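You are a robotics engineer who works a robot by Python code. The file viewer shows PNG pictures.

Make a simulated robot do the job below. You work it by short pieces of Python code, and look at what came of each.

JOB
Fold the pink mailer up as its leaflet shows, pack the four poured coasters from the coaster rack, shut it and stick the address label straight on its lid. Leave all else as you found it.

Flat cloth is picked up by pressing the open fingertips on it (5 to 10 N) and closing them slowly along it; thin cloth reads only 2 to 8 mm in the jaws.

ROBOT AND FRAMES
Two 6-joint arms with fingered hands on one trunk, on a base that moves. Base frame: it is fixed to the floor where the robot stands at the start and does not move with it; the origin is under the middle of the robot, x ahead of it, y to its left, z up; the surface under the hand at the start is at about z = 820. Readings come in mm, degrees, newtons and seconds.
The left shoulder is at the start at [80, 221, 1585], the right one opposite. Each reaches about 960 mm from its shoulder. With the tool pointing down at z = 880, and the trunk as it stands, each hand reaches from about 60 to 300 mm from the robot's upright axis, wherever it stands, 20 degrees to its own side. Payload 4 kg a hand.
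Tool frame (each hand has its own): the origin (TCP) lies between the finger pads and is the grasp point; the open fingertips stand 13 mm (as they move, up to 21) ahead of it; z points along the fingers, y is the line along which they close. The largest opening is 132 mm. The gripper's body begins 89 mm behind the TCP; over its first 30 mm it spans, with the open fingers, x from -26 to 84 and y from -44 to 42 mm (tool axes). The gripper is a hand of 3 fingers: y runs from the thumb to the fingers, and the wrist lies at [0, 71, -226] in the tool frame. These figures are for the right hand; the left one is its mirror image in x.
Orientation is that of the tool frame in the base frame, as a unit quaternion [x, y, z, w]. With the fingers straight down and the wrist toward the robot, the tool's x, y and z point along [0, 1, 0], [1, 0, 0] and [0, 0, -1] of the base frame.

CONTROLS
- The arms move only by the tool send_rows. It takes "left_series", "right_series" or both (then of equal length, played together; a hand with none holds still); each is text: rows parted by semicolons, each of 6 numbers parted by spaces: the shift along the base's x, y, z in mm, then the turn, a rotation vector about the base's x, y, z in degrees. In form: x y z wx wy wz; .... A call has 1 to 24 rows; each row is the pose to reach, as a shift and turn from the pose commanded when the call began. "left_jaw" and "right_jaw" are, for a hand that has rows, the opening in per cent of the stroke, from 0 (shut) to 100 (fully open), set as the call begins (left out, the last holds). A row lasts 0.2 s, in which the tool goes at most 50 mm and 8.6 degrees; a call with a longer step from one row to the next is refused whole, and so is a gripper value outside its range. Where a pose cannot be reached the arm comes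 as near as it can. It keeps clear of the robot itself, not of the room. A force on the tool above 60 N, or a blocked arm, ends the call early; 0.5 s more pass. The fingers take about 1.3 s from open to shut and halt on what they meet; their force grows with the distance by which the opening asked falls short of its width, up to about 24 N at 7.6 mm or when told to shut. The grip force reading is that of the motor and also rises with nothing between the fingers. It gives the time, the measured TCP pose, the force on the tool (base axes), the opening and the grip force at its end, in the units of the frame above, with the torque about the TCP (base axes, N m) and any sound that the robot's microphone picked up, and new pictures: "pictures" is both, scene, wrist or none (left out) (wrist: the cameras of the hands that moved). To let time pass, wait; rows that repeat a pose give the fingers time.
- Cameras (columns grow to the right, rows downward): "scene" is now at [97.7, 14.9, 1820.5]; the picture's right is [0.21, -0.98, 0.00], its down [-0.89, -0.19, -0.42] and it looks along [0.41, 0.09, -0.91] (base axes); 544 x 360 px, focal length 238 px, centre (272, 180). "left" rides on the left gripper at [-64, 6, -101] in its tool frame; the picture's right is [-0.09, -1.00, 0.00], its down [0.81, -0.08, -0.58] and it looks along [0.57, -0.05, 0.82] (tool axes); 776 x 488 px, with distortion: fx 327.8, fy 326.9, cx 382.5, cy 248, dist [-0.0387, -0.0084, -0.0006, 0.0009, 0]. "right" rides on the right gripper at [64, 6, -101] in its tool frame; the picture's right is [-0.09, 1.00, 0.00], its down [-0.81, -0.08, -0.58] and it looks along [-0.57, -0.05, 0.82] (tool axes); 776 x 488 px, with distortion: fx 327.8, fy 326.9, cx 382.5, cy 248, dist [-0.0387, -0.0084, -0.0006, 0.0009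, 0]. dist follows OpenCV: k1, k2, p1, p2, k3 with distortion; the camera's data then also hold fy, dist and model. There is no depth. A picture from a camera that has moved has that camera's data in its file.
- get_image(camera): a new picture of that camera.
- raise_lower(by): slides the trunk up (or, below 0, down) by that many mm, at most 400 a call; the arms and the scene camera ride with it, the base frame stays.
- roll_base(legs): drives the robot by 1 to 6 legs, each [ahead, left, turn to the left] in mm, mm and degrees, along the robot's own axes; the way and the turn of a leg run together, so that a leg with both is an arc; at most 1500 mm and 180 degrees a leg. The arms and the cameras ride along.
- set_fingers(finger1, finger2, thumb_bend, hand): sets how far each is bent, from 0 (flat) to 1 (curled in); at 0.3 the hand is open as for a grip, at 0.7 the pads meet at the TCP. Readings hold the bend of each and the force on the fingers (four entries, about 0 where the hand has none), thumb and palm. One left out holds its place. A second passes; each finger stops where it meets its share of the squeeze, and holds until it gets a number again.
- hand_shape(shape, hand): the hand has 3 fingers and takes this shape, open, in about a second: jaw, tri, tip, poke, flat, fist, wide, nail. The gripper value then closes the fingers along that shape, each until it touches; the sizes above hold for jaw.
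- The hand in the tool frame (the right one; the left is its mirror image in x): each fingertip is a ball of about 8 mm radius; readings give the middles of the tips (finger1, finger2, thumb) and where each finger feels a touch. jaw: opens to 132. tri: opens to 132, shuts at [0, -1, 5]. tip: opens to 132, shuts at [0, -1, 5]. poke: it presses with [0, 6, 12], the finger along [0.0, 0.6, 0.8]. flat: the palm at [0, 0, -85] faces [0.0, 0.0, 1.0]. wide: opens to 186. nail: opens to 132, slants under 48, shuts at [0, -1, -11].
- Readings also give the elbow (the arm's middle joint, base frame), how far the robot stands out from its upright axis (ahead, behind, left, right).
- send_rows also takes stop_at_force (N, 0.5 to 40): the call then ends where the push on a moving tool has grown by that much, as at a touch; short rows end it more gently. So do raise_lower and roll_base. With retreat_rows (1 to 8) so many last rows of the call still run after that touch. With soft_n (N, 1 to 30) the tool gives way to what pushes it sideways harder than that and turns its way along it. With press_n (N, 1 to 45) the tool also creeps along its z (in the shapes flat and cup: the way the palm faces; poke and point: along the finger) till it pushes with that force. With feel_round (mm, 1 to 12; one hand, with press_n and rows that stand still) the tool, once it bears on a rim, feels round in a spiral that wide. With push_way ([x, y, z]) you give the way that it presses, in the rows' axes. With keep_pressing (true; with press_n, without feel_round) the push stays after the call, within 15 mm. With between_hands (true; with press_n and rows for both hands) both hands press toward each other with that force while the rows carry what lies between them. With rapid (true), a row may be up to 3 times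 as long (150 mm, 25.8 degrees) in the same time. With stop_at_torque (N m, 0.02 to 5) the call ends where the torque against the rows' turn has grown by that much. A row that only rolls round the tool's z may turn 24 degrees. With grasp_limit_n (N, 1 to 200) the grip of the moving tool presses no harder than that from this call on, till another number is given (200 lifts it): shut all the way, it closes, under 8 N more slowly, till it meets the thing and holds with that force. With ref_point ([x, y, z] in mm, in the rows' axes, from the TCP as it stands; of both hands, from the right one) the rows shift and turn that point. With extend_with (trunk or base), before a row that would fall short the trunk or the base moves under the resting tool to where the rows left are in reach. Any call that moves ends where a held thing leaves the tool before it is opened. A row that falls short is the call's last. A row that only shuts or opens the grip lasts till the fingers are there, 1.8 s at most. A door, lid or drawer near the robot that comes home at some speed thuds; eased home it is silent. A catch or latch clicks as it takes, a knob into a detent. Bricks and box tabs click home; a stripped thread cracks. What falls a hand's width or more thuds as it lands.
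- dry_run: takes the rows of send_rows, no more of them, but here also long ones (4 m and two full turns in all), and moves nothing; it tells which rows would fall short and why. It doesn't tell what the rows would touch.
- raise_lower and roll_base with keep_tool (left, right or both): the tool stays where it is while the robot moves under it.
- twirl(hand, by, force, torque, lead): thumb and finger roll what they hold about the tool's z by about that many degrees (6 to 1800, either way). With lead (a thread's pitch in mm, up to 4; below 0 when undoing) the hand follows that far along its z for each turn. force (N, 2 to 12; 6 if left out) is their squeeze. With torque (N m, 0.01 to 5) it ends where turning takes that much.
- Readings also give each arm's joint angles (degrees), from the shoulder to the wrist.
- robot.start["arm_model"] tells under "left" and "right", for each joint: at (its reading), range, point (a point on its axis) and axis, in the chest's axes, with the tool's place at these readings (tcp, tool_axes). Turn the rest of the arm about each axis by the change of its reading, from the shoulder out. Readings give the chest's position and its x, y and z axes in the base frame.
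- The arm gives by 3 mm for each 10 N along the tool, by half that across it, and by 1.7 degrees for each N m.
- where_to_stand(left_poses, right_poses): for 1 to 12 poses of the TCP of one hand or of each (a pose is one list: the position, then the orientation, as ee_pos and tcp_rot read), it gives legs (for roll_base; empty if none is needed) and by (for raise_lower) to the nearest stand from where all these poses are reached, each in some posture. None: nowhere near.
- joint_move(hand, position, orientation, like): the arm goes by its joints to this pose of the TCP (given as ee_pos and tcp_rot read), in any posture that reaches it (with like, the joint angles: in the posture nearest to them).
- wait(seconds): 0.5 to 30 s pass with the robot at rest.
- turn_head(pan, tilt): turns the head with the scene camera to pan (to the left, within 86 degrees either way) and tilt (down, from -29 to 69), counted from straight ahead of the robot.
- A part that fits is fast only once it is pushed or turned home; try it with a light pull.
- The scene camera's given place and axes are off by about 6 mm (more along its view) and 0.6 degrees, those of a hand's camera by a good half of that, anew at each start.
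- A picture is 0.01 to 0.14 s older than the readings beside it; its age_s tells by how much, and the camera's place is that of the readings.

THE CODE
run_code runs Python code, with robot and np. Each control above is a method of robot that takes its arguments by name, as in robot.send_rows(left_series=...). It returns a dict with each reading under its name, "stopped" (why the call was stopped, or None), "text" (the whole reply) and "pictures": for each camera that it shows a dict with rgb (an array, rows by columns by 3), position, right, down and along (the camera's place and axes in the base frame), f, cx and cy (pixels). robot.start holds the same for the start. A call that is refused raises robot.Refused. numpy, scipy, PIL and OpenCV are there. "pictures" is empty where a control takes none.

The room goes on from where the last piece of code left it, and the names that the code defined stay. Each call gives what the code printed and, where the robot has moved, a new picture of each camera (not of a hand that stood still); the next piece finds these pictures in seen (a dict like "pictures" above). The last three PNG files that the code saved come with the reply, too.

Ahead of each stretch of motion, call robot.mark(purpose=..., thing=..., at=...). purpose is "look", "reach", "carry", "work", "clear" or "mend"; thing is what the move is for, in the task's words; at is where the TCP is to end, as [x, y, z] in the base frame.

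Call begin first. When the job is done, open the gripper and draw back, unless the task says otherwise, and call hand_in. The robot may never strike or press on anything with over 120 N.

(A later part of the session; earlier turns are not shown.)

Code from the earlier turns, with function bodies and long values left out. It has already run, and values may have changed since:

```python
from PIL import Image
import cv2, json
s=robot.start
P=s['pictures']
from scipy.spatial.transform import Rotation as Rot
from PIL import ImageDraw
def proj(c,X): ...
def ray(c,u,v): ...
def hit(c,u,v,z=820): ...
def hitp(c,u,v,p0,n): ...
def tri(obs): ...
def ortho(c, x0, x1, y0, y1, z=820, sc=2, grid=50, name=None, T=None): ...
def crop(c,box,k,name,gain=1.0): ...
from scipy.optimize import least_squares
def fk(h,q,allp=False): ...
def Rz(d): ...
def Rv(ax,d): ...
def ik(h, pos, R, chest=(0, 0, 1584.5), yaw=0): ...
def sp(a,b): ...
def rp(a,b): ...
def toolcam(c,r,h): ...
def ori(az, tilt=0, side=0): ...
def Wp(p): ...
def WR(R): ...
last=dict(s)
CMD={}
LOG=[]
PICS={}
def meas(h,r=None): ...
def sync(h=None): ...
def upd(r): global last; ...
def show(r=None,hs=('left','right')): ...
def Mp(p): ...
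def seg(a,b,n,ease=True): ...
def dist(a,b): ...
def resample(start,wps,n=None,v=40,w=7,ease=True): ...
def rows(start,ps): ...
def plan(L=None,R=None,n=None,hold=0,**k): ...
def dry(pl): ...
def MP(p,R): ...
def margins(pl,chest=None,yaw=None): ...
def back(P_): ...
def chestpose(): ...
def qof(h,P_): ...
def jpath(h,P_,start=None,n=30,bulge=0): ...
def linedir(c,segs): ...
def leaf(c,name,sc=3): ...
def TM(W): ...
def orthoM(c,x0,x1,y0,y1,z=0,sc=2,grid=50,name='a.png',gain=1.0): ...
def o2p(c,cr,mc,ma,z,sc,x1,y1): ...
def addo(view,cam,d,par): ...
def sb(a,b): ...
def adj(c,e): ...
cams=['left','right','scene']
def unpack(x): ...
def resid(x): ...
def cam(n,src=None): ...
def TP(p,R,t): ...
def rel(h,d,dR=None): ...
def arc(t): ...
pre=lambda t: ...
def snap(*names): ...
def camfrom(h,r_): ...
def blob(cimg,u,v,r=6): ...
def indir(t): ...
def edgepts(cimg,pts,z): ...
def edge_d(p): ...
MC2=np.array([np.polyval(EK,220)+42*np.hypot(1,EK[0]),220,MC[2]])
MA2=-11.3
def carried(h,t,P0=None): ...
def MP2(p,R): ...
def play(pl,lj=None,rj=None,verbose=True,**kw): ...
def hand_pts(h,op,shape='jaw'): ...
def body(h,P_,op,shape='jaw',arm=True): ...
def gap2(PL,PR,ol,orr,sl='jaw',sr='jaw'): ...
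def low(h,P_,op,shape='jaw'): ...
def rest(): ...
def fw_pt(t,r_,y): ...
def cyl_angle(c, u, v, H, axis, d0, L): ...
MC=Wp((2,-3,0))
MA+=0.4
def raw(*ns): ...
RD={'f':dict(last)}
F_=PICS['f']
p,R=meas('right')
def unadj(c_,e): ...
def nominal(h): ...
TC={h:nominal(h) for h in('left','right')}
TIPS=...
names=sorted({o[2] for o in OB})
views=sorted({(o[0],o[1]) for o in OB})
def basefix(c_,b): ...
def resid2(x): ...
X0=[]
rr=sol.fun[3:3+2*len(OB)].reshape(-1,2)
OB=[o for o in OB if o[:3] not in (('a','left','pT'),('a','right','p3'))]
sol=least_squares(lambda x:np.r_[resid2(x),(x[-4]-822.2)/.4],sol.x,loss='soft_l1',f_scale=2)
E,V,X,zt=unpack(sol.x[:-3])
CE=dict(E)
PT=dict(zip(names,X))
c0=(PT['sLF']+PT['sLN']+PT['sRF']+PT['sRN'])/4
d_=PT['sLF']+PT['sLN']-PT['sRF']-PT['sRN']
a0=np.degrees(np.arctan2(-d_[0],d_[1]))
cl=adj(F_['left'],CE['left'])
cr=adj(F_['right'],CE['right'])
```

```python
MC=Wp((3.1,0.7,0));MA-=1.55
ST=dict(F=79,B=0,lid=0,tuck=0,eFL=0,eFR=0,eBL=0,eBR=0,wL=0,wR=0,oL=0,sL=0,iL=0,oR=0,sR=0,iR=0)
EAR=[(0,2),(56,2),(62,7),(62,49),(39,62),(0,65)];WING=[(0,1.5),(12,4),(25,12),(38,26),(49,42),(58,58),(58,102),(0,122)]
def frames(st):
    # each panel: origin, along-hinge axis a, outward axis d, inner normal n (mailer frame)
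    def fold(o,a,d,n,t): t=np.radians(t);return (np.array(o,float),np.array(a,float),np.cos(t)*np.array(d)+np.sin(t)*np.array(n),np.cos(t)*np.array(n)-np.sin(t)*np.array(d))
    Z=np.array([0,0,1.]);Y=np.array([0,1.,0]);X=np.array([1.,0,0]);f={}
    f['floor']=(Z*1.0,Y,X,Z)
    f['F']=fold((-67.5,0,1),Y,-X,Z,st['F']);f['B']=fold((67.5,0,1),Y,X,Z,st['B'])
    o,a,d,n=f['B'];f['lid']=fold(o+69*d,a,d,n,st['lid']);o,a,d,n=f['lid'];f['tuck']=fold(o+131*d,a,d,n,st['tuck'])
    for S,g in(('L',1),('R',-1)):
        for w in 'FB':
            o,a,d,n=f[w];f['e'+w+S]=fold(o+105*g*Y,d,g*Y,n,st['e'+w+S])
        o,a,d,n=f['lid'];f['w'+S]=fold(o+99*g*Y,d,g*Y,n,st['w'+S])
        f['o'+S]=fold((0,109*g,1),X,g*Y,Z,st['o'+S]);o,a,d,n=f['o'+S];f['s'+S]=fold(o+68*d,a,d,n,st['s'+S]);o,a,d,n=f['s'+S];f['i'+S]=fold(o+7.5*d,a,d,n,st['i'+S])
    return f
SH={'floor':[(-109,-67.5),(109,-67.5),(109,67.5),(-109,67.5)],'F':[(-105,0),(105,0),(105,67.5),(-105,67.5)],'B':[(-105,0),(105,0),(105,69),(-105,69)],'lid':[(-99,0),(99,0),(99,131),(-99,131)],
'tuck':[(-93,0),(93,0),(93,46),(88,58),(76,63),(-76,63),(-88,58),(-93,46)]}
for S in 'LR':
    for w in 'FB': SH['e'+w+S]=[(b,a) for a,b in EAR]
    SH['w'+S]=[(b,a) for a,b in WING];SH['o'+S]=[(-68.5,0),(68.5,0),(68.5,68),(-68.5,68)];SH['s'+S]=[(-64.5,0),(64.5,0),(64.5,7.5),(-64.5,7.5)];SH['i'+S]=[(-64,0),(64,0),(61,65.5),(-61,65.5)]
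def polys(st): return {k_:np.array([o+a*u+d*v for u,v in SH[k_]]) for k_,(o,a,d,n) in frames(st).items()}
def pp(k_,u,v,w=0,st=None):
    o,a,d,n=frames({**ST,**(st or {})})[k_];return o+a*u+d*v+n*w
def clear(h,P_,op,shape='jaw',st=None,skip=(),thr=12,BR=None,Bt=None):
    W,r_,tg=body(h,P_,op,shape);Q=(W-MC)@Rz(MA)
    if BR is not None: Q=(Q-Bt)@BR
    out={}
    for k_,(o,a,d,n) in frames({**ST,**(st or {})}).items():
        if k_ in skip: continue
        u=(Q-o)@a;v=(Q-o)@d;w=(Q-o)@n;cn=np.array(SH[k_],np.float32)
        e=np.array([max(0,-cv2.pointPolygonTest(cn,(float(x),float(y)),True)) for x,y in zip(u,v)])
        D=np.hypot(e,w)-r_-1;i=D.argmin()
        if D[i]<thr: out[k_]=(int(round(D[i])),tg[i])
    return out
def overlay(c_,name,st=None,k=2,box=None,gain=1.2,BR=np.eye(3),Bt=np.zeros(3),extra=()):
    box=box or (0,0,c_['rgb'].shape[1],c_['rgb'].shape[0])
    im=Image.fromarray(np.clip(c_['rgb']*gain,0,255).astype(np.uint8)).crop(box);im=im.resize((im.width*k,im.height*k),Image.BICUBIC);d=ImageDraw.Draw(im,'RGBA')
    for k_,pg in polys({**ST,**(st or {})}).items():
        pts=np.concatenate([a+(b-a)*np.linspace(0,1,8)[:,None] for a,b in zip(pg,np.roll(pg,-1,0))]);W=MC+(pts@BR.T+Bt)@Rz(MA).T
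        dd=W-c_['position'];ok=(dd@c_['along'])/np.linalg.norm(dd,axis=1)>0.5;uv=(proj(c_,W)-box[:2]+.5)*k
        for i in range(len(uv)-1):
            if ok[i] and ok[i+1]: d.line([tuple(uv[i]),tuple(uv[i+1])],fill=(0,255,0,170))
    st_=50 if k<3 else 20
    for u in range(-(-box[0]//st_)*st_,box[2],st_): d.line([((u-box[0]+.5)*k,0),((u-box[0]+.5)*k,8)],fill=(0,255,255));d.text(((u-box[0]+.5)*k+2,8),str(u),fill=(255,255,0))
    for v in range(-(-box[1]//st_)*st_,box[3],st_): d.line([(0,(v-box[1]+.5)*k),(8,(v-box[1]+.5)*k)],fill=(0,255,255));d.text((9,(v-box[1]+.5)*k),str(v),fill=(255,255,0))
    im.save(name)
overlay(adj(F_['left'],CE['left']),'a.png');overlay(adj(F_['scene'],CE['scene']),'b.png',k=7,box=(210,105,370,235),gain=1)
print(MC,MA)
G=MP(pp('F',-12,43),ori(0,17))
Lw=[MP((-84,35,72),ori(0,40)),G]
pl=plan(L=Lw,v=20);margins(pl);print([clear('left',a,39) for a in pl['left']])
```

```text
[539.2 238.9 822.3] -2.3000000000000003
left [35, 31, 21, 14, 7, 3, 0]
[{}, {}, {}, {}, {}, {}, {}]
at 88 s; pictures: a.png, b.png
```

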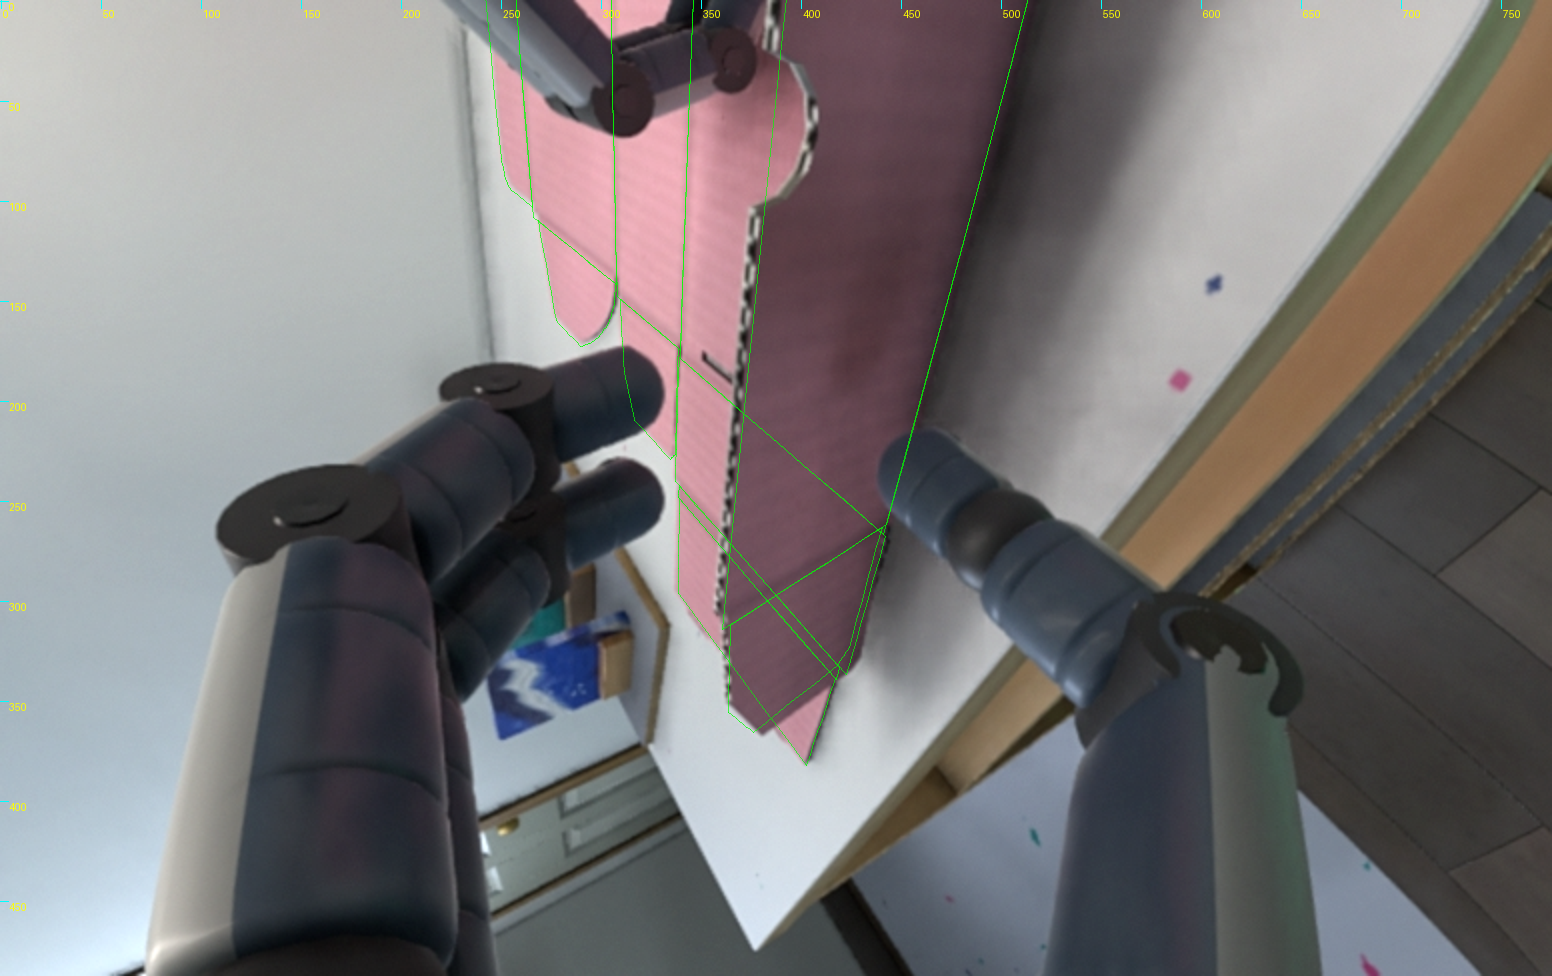

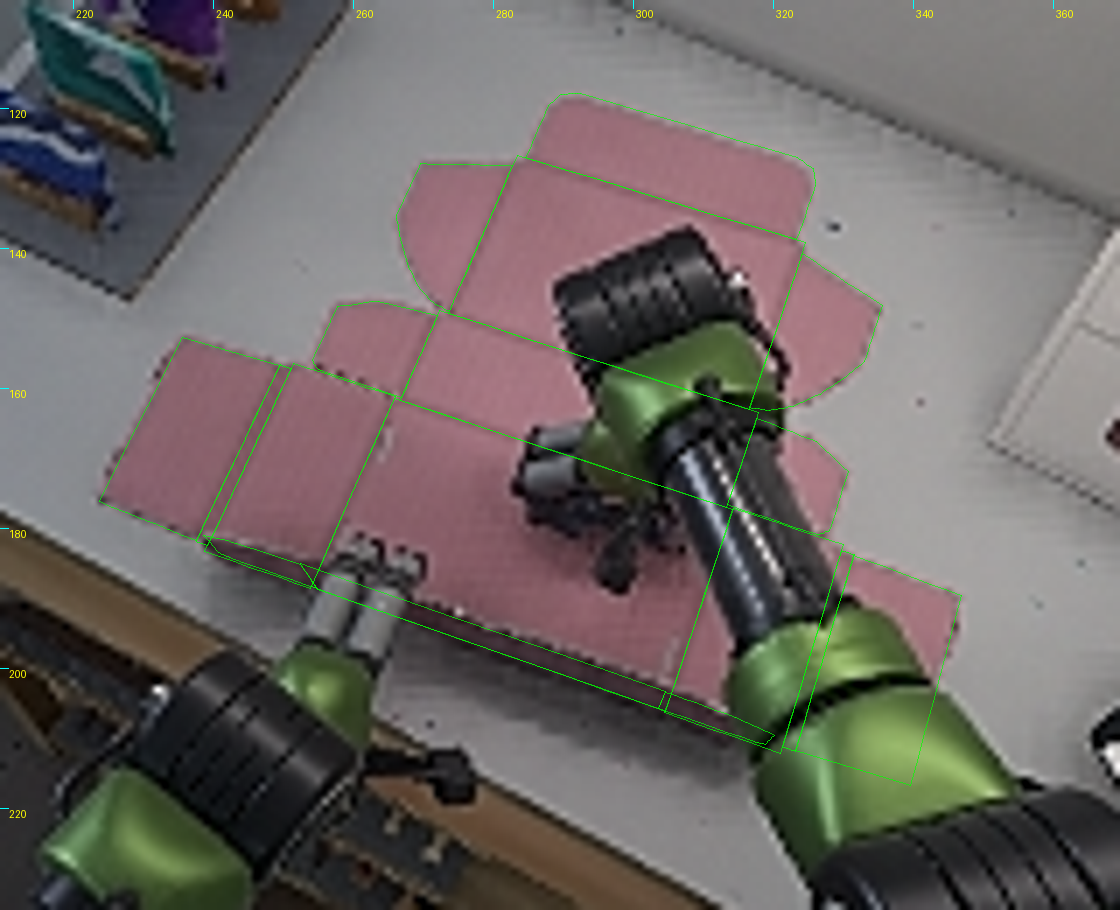

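```python
ST['F']=81
robot.mark(purpose='clear',thing='pink mailer, floor',at=list(meas('right')[0]+[0,0,55]))
r=upd(robot.raise_lower(by=55));sync();show(r)
tho=np.array([0,-75,4.])
def TP2(p,R,t): return MP2(np.array(p,float)-R@np.array(t,float),R)
G=MP(pp('F',-14,44),ori(0,20))
Lw=[MP((-82,10,90),ori(0,32)),G];Rw=[TP2((200,-215,120),ori(85,68),tho)]
pl=plan(L=Lw,R=Rw,v=28,w=6,hold=1);margins(pl);d=dry(pl)
print([clear('left',a,39) for a in pl['left']],[gap2(a,b,39,100) for a,b in zip(pl['left'],pl['right'])],[low('right',a,132)[0] for a in pl['right']])
```

```text
t 90.5 stopped: None
  left W [451.6 294.2 946. ] M [-89.7  51.8 123.7] err [0. 0. 0.] 0.0deg F [-0.9 -0.7 -0.3] open 39.0 grip 0.0 [0.0, 0.0, 0.0, 0.0, 0.1, 0.1]
     tipsM [array([-69.8,  40.4, 143.9]), array([-70.2,  64.4, 144. ]), array([-102.8,   51.3,   97.9])] q [-26. -27.   0. 111.  -6. -69.  20.]
  right W [567.  214.1 862.5] M [ 28.8 -23.6  40.2] err [0. 0. 0.] 0.0deg F [-0.2  0.6  0.3] open 0.1 grip 24.8 [0.0, 0.0, 0.1, 0.1, 0.0, 0.0]
     tipsM [array([ 16.9, -26. ,  52.7]), array([ 40.5, -26.4,  52.8]), array([ 29.1, -31.4,  52.7])] q [-28.  20.   0.  56. -14. -87. -53.]
left [36, 37, 34, 30, 25, 21, 17, 15, 14, 13, 12, 12]
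right [27, 27, 27, 27, 27, 27, 27, 26, 25, 23, 22, 22]
every row is in reach
left fingertips at the last pose, as now bent (base frame): [[489.0, 215.0, 872.0], [490.0, 239.0, 872.0], [436.0, 229.0, 854.0]]
right fingertips at the last pose, as now bent (base frame): [[587.0, -12.0, 1020.0], [610.0, -18.0, 1020.0], [597.0, -19.0, 1018.0]]
[{}, {}, {}, {}, {}, {}, {}, {}, {}, {}, {}, {}] [(82, 'f_dist', 'f_mid'), (86, 'f_dist', 'f_mid'), (92, 'f_dist', 'f_dist'), (100, 'f_dist', 'f_dist'), (116, 'f_dist', 'f_dist'), (135, 'f_dist', 'f_dist'), (155, 'f_mid', 'f_dist'), (176, 'cam', 'f_dist'), (187, 'cam', 'f_dist'), (195, 'wrist', 'f_dist'), (196, 'wrist', 'f_dist'), (196, 'wrist', 'f_dist')] [np.float64(5.9), np.float64(13.4), np.float64(22.7), np.float64(33.5), np.float64(45.4), np.float64(58.0), np.float64(70.9), np.float64(83.2), np.float64(94.6), np.float64(104.3), np.float64(112.0), np.float64(112.0)]
at 92 s; pictures: scene, right, left
```

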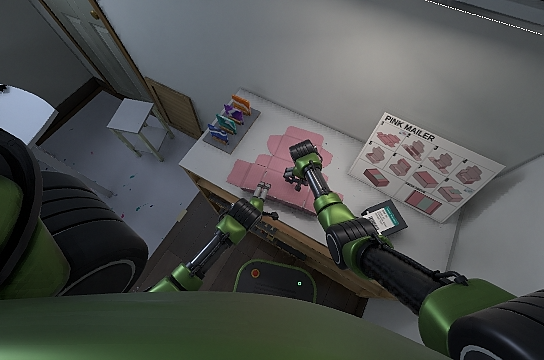

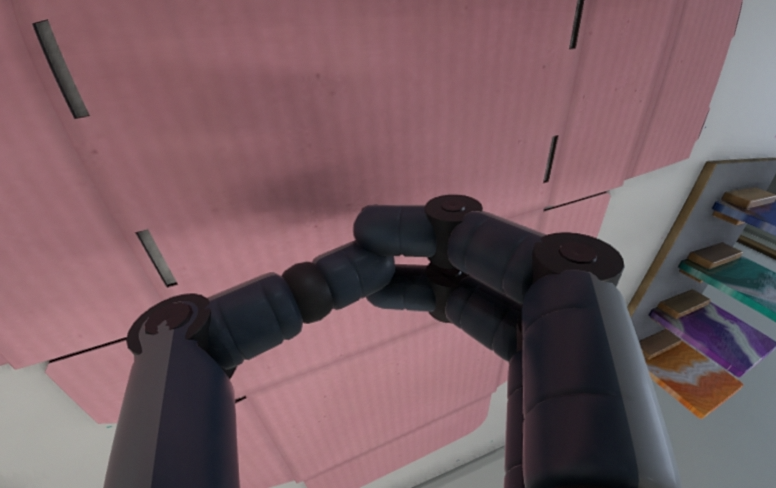

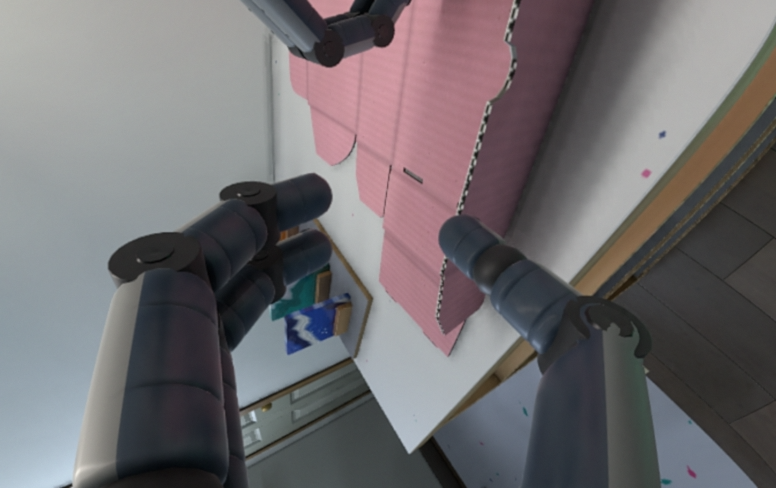

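```python
Rw=[rel('right',(10,-10,45),Rv([1,0,0],8))]+Rw
pl=plan(L=Lw,R=Rw,v=28,w=6,hold=1)
robot.mark(purpose='reach',thing='pink mailer, front wall',at=list(G[0]))
r=play(pl,rj=100)
r=play({'left':[CMD['left']]*4},lj=0)
print(r['left_fingertips'])
```

```text
t 96.3 stopped: None
  left W [462.5 228.4 868.2] M [-76.2 -13.5  45.9] err [-1.8  0.5  1.4] 0.4deg F [-0.9 -0.1  0.2] open 39.0 grip 0.1 [0.0, 0.1, 0.0, 0.0, 0.0, 0.0]
     tipsM [array([-48.5, -25.4,  51.1]), array([-48.3,  -1.4,  50.8]), array([-101.8,  -13.8,   32.6])] q [ -28.   -2.    0.   86.    7. -102.   19.]
  right W [ 600.6   -7.  1014.7] M [  71.3 -243.2  192.4] err [-0.1 -0.4  1.4] 0.6deg F [ 0.2  0.6 -0.3] open 131.6 grip 0.0 [0.0, 0.1, 0.1, 0.0, 0.1, 0.1]
     tipsM [array([  67. , -208.5,  258.9]), array([  91.1, -213.3,  258.5]), array([  66. , -266.6,  121.2])] q [ 21.   3.   0.  91.  28. -92. -87.]
   ["left joints allow a turn about the tool's z of: [190.0, -140.0]", "right joints allow a turn about the tool's z of: [40.0, -70.0]"]
t 98.5 stopped: None
  left W [462.4 228.6 868.1] M [-76.3 -13.3  45.8] err [-1.9  0.7  1.3] 0.4deg F [-0.3 -0.2 -0.3] open 0.8 grip 24.0 [10.7, 11.0, 0.1, 0.0, 21.8, 0.0]
     tipsM [array([-67.5, -25.1,  43.4]), array([-67.5,  -1.3,  43.6]), array([-81.2, -13.8,  40.5])] q [ -28.   -2.    0.   86.    7. -102.   19.]
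   ["left joints allow a turn about the tool's z of: [190.0, -140.0]"]
[[-11.7, 7.4, 5.4], [12.0, 7.5, 5.0], [-0.4, -6.5, 3.3]]
at 99 s; pictures: scene, right, left
```

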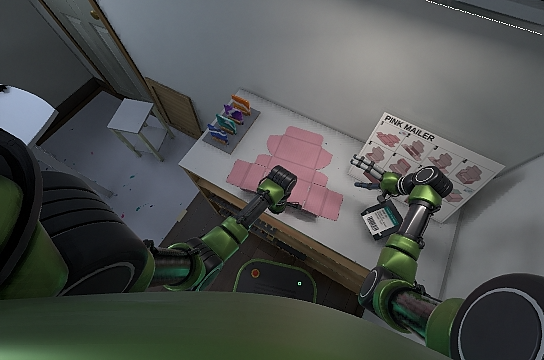

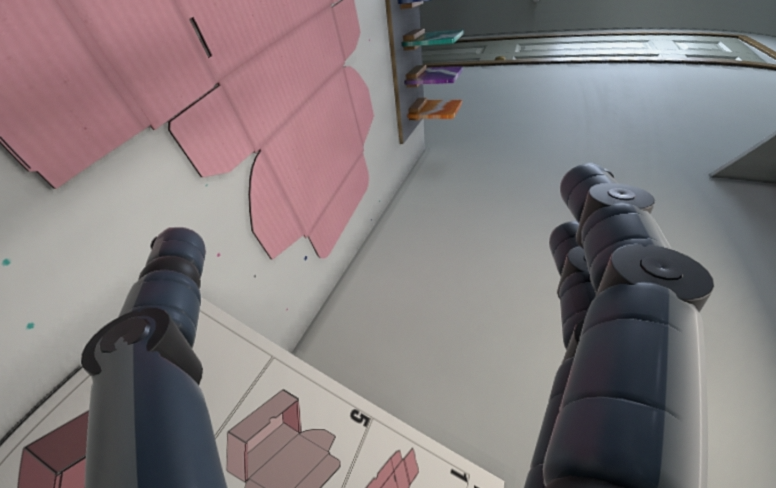

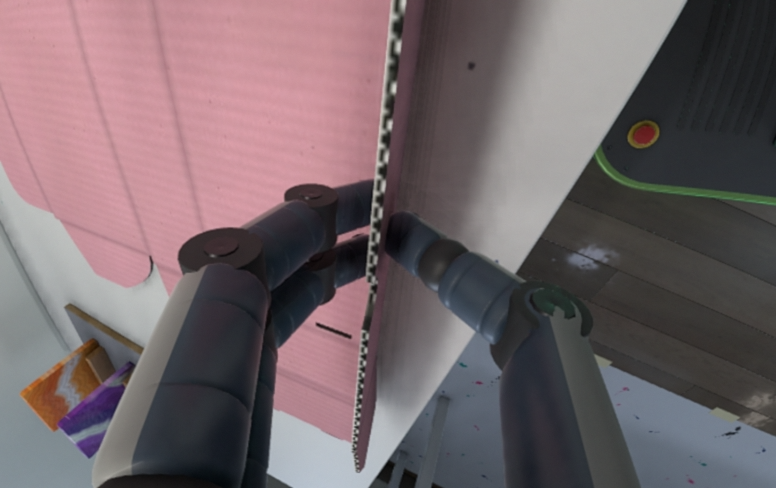

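```python
PICS['g']=dict(seen)
overlay(cam('right'),'a.png',k=3,box=(0,0,480,300),gain=1)
MC1=MC.copy();MA1=MA;H0={'left':CMD['left']}
def lifted(t,h_,roll):
    p,R=carried('left',t);ax=Rz(MA1+(MA2-MA1)*t)@[1,0,0];return (p+[0,0,h_],Rv(ax,-roll)@R)
Lw=[lifted(0.05,6,0),lifted(.5,14,1),lifted(.9,32,4.5),lifted(1,45,7)]
pl=plan(L=Lw,v=14,w=3,hold=1);margins(pl);d=dry(pl)
if 'every row is in reach' in d['text']:
    robot.mark(purpose='carry',thing='pink mailer',at=list(Lw[-1][0]))
    r=play(pl);MC=MC2.copy();MA=MA2
```

```text
left [11, 11, 10, 10, 9, 9, 8, 7, 7, 7]
every row is in reach
left fingertips at the last pose, as now bent (base frame): [[368.0, 208.0, 912.0], [372.0, 231.0, 909.0], [356.0, 222.0, 907.0]]
t 100.8 stopped: None
  left W [362.2 221.1 912.6] M [-176.1  -24.8   90.3] err [-1.9  0.3  0.8] 0.4deg F [-0.4 -0.3 -1. ] open 0.8 grip 24.1 [11.3, 10.7, 0.1, 0.0, 22.1, 0.0]
     tipsM [array([-169.3,  -38. ,   89.2]), array([-165.6,  -14.8,   86.7]), array([-181.2,  -25.1,   85.1])] q [ -30.  -17.    0.  107.   11. -108.   13.]
   ["left joints allow a turn about the tool's z of: [180.0, -150.0]"]
at 101 s; pictures: scene, left, a.png
```

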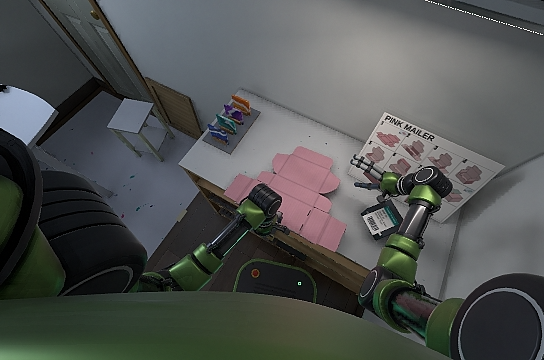

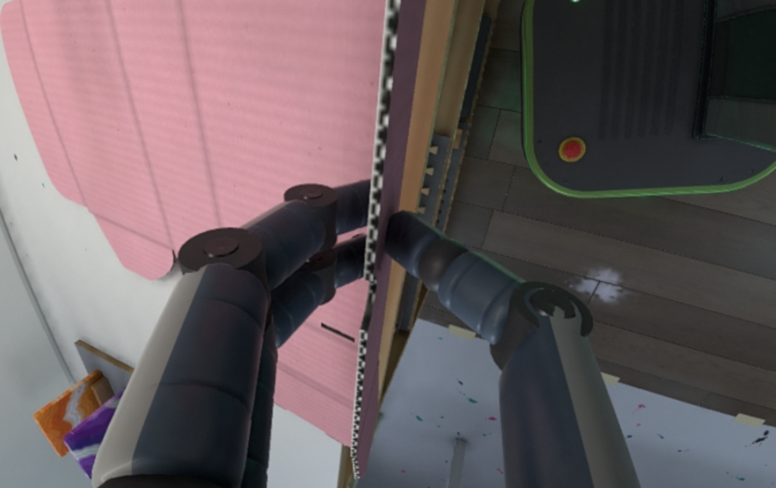

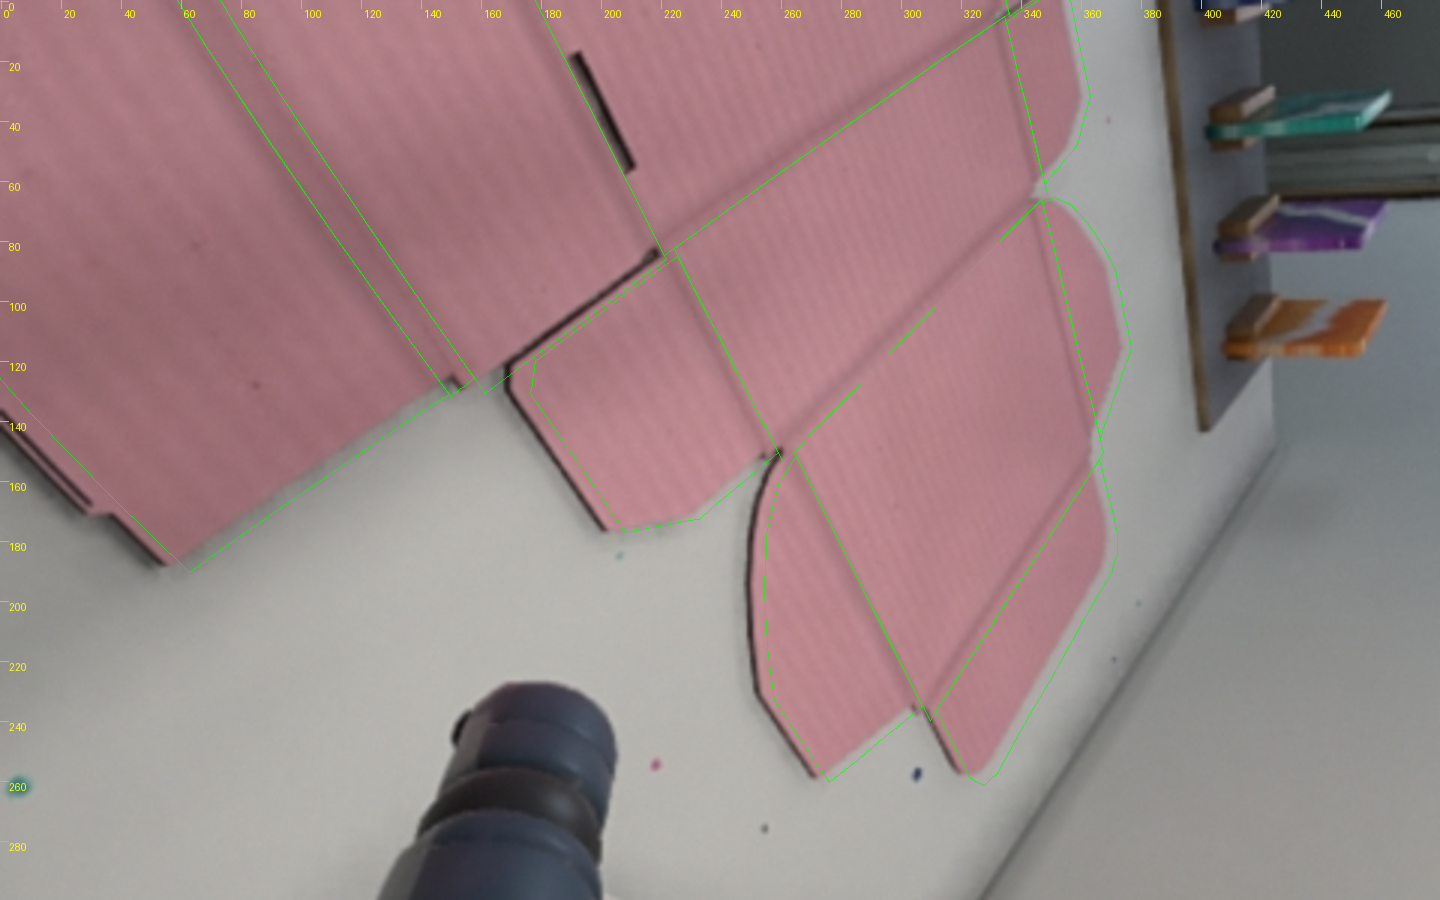

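```python
c=snap('right','left','scene')
BR=Rv([0,1,0],3.5)@Rv([1,0,0],-7);g_=pp('F',-14,44);Bt=g_+[-1,0,45]-BR@g_
overlay(c['right'],'a.png',k=3,box=(100,0,480,300),gain=1,BR=BR,Bt=Bt)
overlay(c['left'],'b.png',k=3,box=(0,0,480,488),gain=1,BR=BR,Bt=Bt)
overlay(c['scene'],'c.png',k=8,box=(210,135,360,265),gain=1,BR=BR,Bt=Bt)
```

```text
at 101 s; pictures: a.png, b.png, c.png
```

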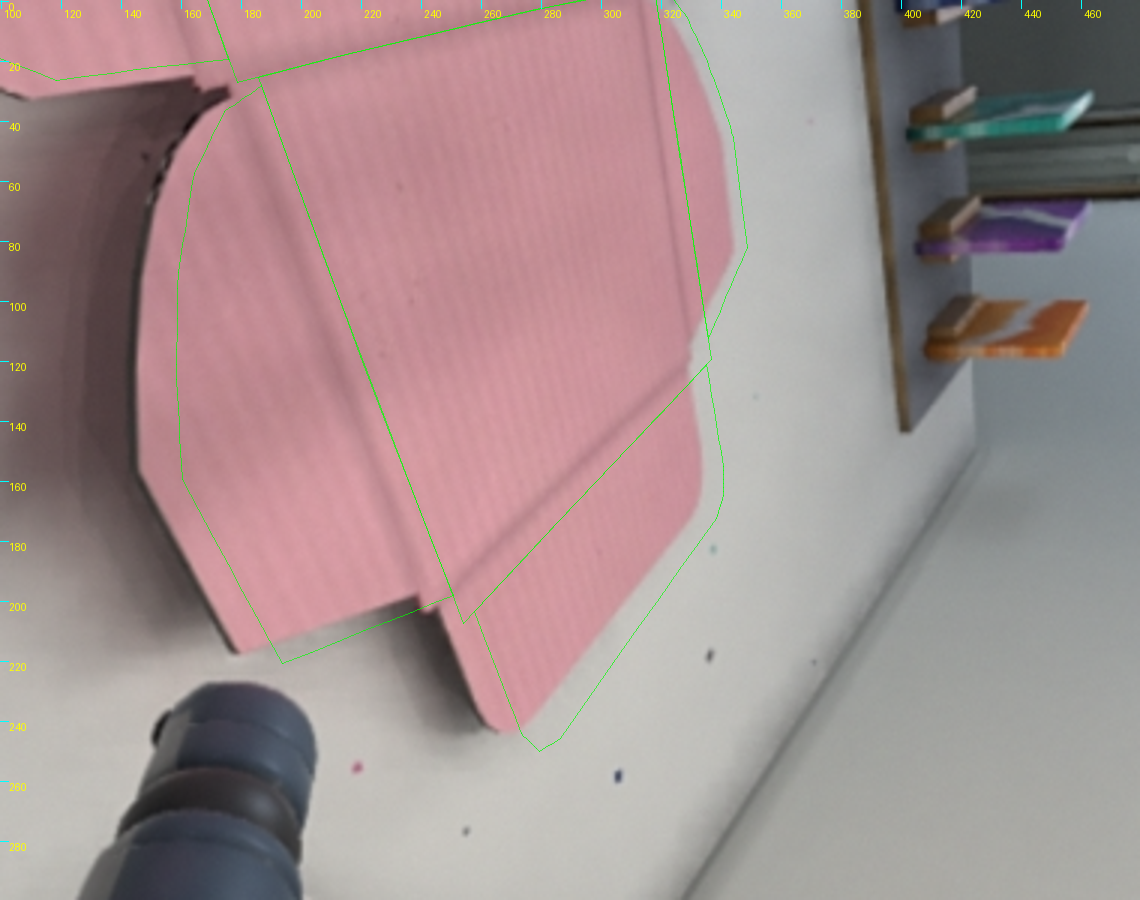

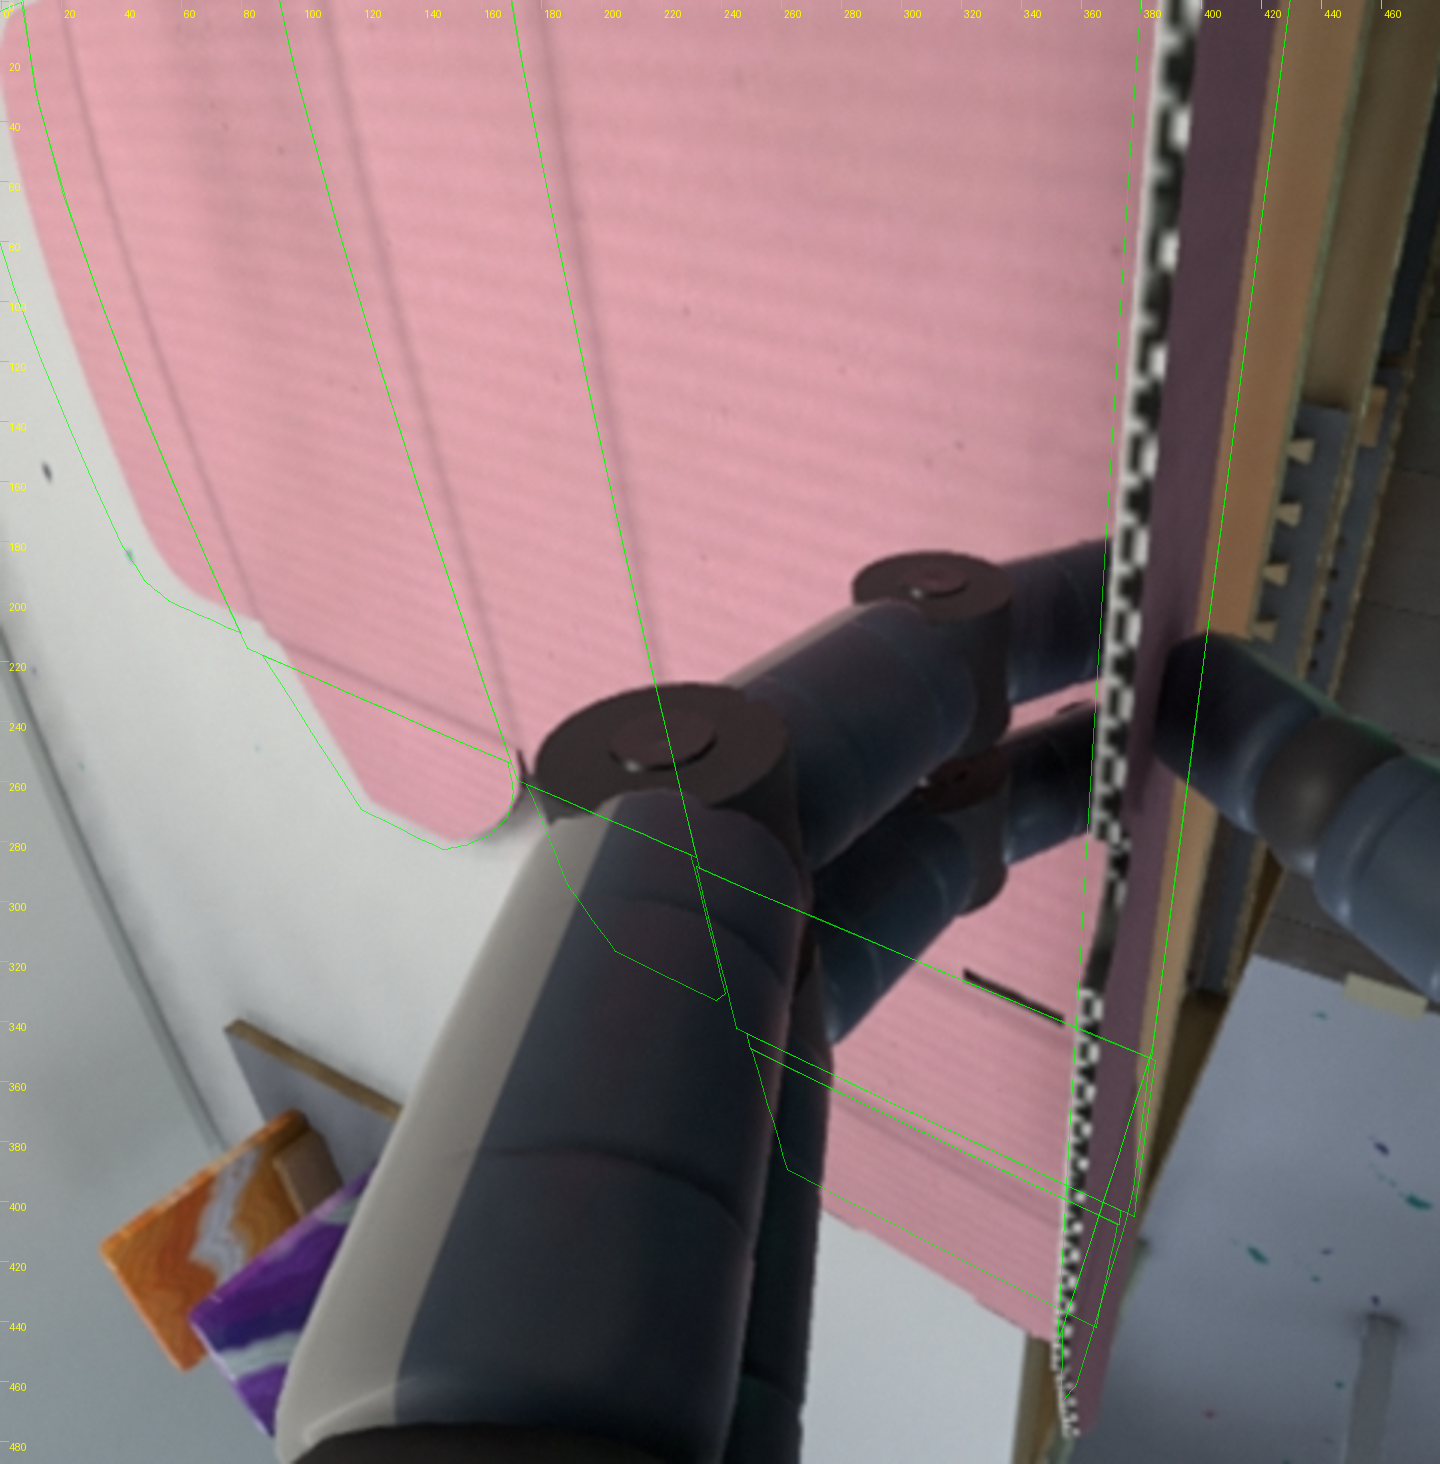

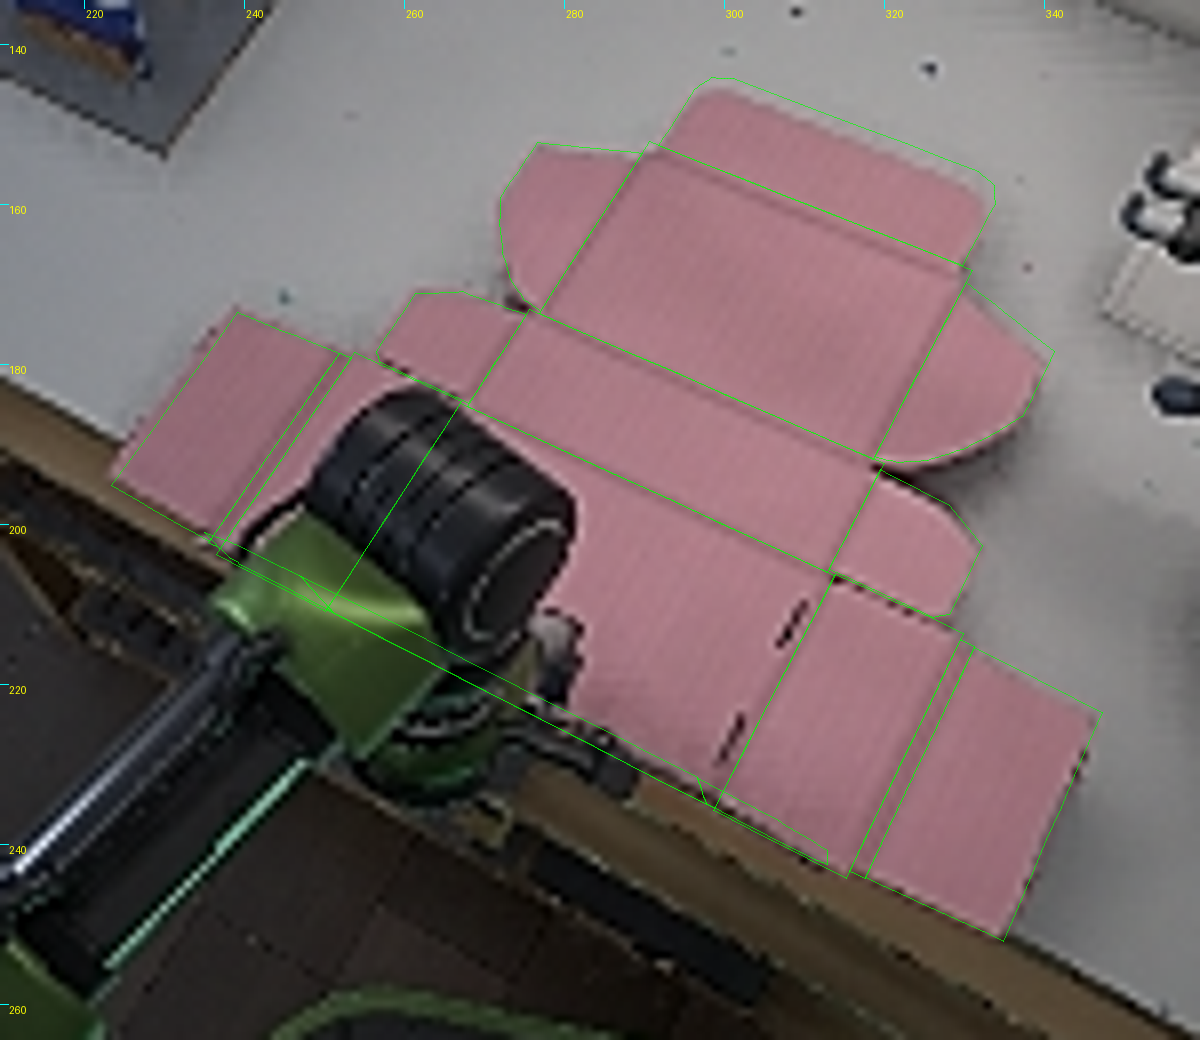

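```python
def fit(obs,free=(),rigid='planar',x0=None,prior=15):
    nr={'planar':3,'full':6,'none':0}[rigid]
    def un(x):
        st={**ST,**dict(zip(free,x[nr:]))}
        if rigid=='planar': return st,Rz(x[2]),np.array([x[0],x[1],0])
        if rigid=='none': return st,np.eye(3),np.zeros(3)
        return st,Rot.from_rotvec(np.radians(x[3:6])).as_matrix(),x[:3]
    def rs(x):
        st,BR,Bt=un(x);fr=frames(st);r=[]
        for c_,k_,uv,px in obs:
            o,a,d,n=fr[k_];w=uv[2] if len(uv)>2 else 0
            r+=list((proj(c_,Wp(BR@(o+a*uv[0]+d*uv[1]+n*w)+Bt))-px)/(0.6 if c_['f']<300 else 1.5))
        return np.r_[r,(x[nr:]-[ST[k_] for k_ in free])/prior]
    x=np.r_[np.zeros(nr) if x0 is None else x0,[ST[k_] for k_ in free]].astype(float)
    so=least_squares(rs,x,loss='soft_l1');print('fit',so.x[:nr],dict(zip(free,so.x[nr:].round(1).tolist())),'res',np.abs(so.fun[:2*len(obs)]).reshape(-1,2).max(1).round(1))
    return un(so.x)
R_,L_,S_=c['right'],c['left'],c['scene']
sp2=lambda a,b:(210+a/8-.5,135+b/8-.5)
obs=[(R_,'wR',(102,58,1),(178.5,217)),(R_,'wR',(58,58,1),(146,156)),(R_,'wR',(1.5,0,1),(176,31)),(R_,'wR',(122,0,1),(238.5,198)),(R_,'wL',(102,58,1),(344,85)),(R_,'lid',(99,131,1),(329,120)),
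(L_,'wL',(1.5,0,1),(172.5,249.5)),(L_,'wL',(102,58,1),(120,267)),(L_,'lid',(99,131,1),(88,208)),(L_,'floor',(102,-21,1),(321,324)),
(S_,'floor',(-102,35,1),sp2(792,624)),(S_,'floor',(-102,-35,1),sp2(732,738)),(S_,'wR',(102,58,1),sp2(1046,361)),(S_,'wL',(102,58,1),sp2(538,146)),(S_,'iR',(61,65.5,1),sp2(1102,714)),(S_,'iL',(61,65.5,1),sp2(236,312))]
st,BR,Bt=fit(obs,('B','lid'),'full',x0=[0,0,40,-7,3,0],prior=3)
print([BR@pp(k_,u,v,0,st)+Bt for k_,u,v in(('wR',58,58),('wR',102,58),('wR',80,35),('wL',102,58),('tuck',80,63),('floor',0,0),('iL',61,65))])
```

```text
fit [-2.7 -4.4 37.4 -5.9  6.3 -0.4] {'B': 0.3, 'lid': 1.2} res [1.6 1.9 0.6 0.1 0.6 1.4 0.6 2.8 2.3 0.2 0.1 0.6 1.1 0.6 1.1 1.1]
[array([ 190.8, -162.6,   35.3]), array([ 234.6, -163.1,   31.6]), array([ 212.7, -140. ,   31.1]), array([234.9, 149.3,  -0.8]), array([326.5,  71.8,  -0.5]), array([-2.6, -4.3, 38.4]), array([ 58.3, 243.1,   5.9])]
at 101 s; pictures: none, as the robot has not moved
```

```python
tho=np.array([0,-75,4.]);RW=ori(90,78);CMD['right']=meas('right')
Rw=[TP((210,-205,45),ori(88,75),tho),TP((214,-184,14),RW,tho),TP((214,-160,11),RW,tho),TP((214,-135,11),RW,tho)]
pl=plan(R=Rw,v=18,w=4,hold=1);margins(pl);d=dry(pl)
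print([clear('right',a,132,st=st,BR=BR,Bt=Bt) for a in pl['right']],[low('right',a,132)[0] for a in pl['right']])
if 'every row is in reach' in d['text']:
    robot.mark(purpose='reach',thing='pink mailer, lid wing',at=list(Rw[-1][0]))
    r=play(pl)
```

```text
right [25, 27, 29, 33, 36, 40, 43, 44, 45, 46, 46]
every row is in reach
right fingertips at the last pose, as now bent (base frame): [[618.0, 80.0, 978.0], [642.0, 77.0, 978.0], [624.0, 47.0, 833.0]]
[{}, {}, {}, {}, {}, {}, {}, {'wR': (11, 't_dist')}, {'wR': (5, 't_mid')}, {'wR': (-1, 't_mid')}, {'wR': (-1, 't_mid')}] [np.float64(102.5), np.float64(88.3), np.float64(71.2), np.float64(52.1), np.float64(32.6), np.float64(15.1), np.float64(5.0), np.float64(3.0), np.float64(3.0), np.float64(3.0), np.float64(3.0)]
t 103.3 stopped: None
  right W [625.6  59.3 907.2] M [ 213.7 -121.2   84.9] err [ 0.1  2.2 -0.3] 0.3deg F [ 0.6 -0.6 -0.7] open 131.6 grip 0.1 [0.0, 0.0, 0.0, 0.0, 0.3, 0.1]
     tipsM [array([ 201.1, -101.2,  156.2]), array([225.6, -99.7, 156. ]), array([ 214.1, -131.9,   10.5])] q [  15.   16.    0.   49.   41.  -69. -105.]
   ["right joints allow a turn about the tool's z of: [30.0, -50.0]"]
at 103 s; pictures: scene, right
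```

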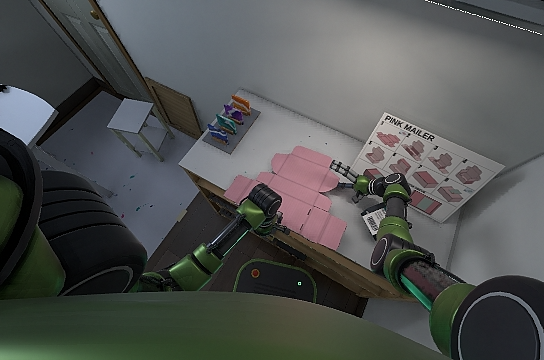

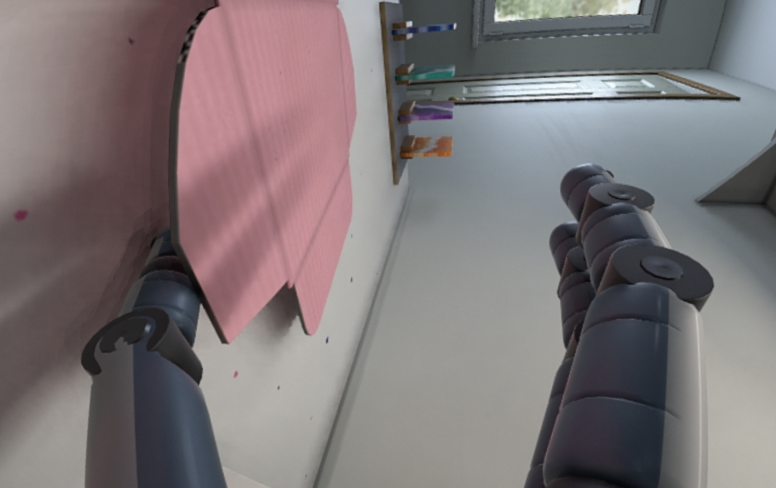

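```python
robot.mark(purpose='carry',thing='pink mailer',at=list(lifted(1,1,1)[0]))
p_,R_=lifted(1,1,1);Lw=[(p_+Rz(MA)@[1,2,0],R_)]
r=play(plan(L=Lw,v=10,w=2,hold=1));show(r,('right',))
robot.mark(purpose='clear',thing='pink mailer, front wall',at=list(rel('left',(0,0,0))[0]))
r=play({'left':[CMD['left']]*2},lj=25)
```

```text
t 104.8 stopped: None
  left W [364.3 223.5 867.9] M [-74.7 -11.4  45.6] err [-1.2  0.9  0.1] 0.3deg F [-0.3 -0.6  0.7] open 0.9 grip 24.4 [12.5, 10.7, 0.0, 0.1, 23.2, 0.0]
     tipsM [array([-65.9, -23.1,  43.3]), array([-66.3,   0.6,  42.8]), array([-79.7, -11.9,  40.3])] q [ -35.  -15.    0.   98.    7. -102.   18.]
   ["left joints allow a turn about the tool's z of: [190.0, -140.0]"]
t 104.8 stopped: None
  right W [625.3  59.6 907.2] M [ 213.3 -120.9   84.9] err [-0.2  2.5 -0.3] 0.4deg F [ 0.3 -0.6 -0.5] open 131.6 grip 0.0 [0.1, 0.0, 0.0, 0.0, 0.4, 0.1]
     tipsM [array([ 200.7, -101.1,  156.2]), array([225.2, -99.6, 156.1]), array([ 213.8, -131.6,   10.5])] q [  15.   15.    0.   50.   41.  -69. -105.]
   ["left joints allow a turn about the tool's z of: [190.0, -140.0]"]
t 106.3 stopped: None
  left W [364.1 224.  867.9] M [-75.  -10.9  45.6] err [-1.4  1.4  0.1] 0.2deg F [ 0.5 -0.4  0.7] open 33.1 grip 0.1 [0.0, 0.1, 0.0, 0.0, 0.0, 0.0]
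     tipsM [array([-50.9, -22.8,  49. ]), array([-50.3,   1.1,  49.4]), array([-97. , -10.8,  33.2])] q [ -35.  -15.    0.   98.    7. -102.   18.]
   ["left joints allow a turn about the tool's z of: [190.0, -140.0]"]
at 106 s; pictures: scene, left
```

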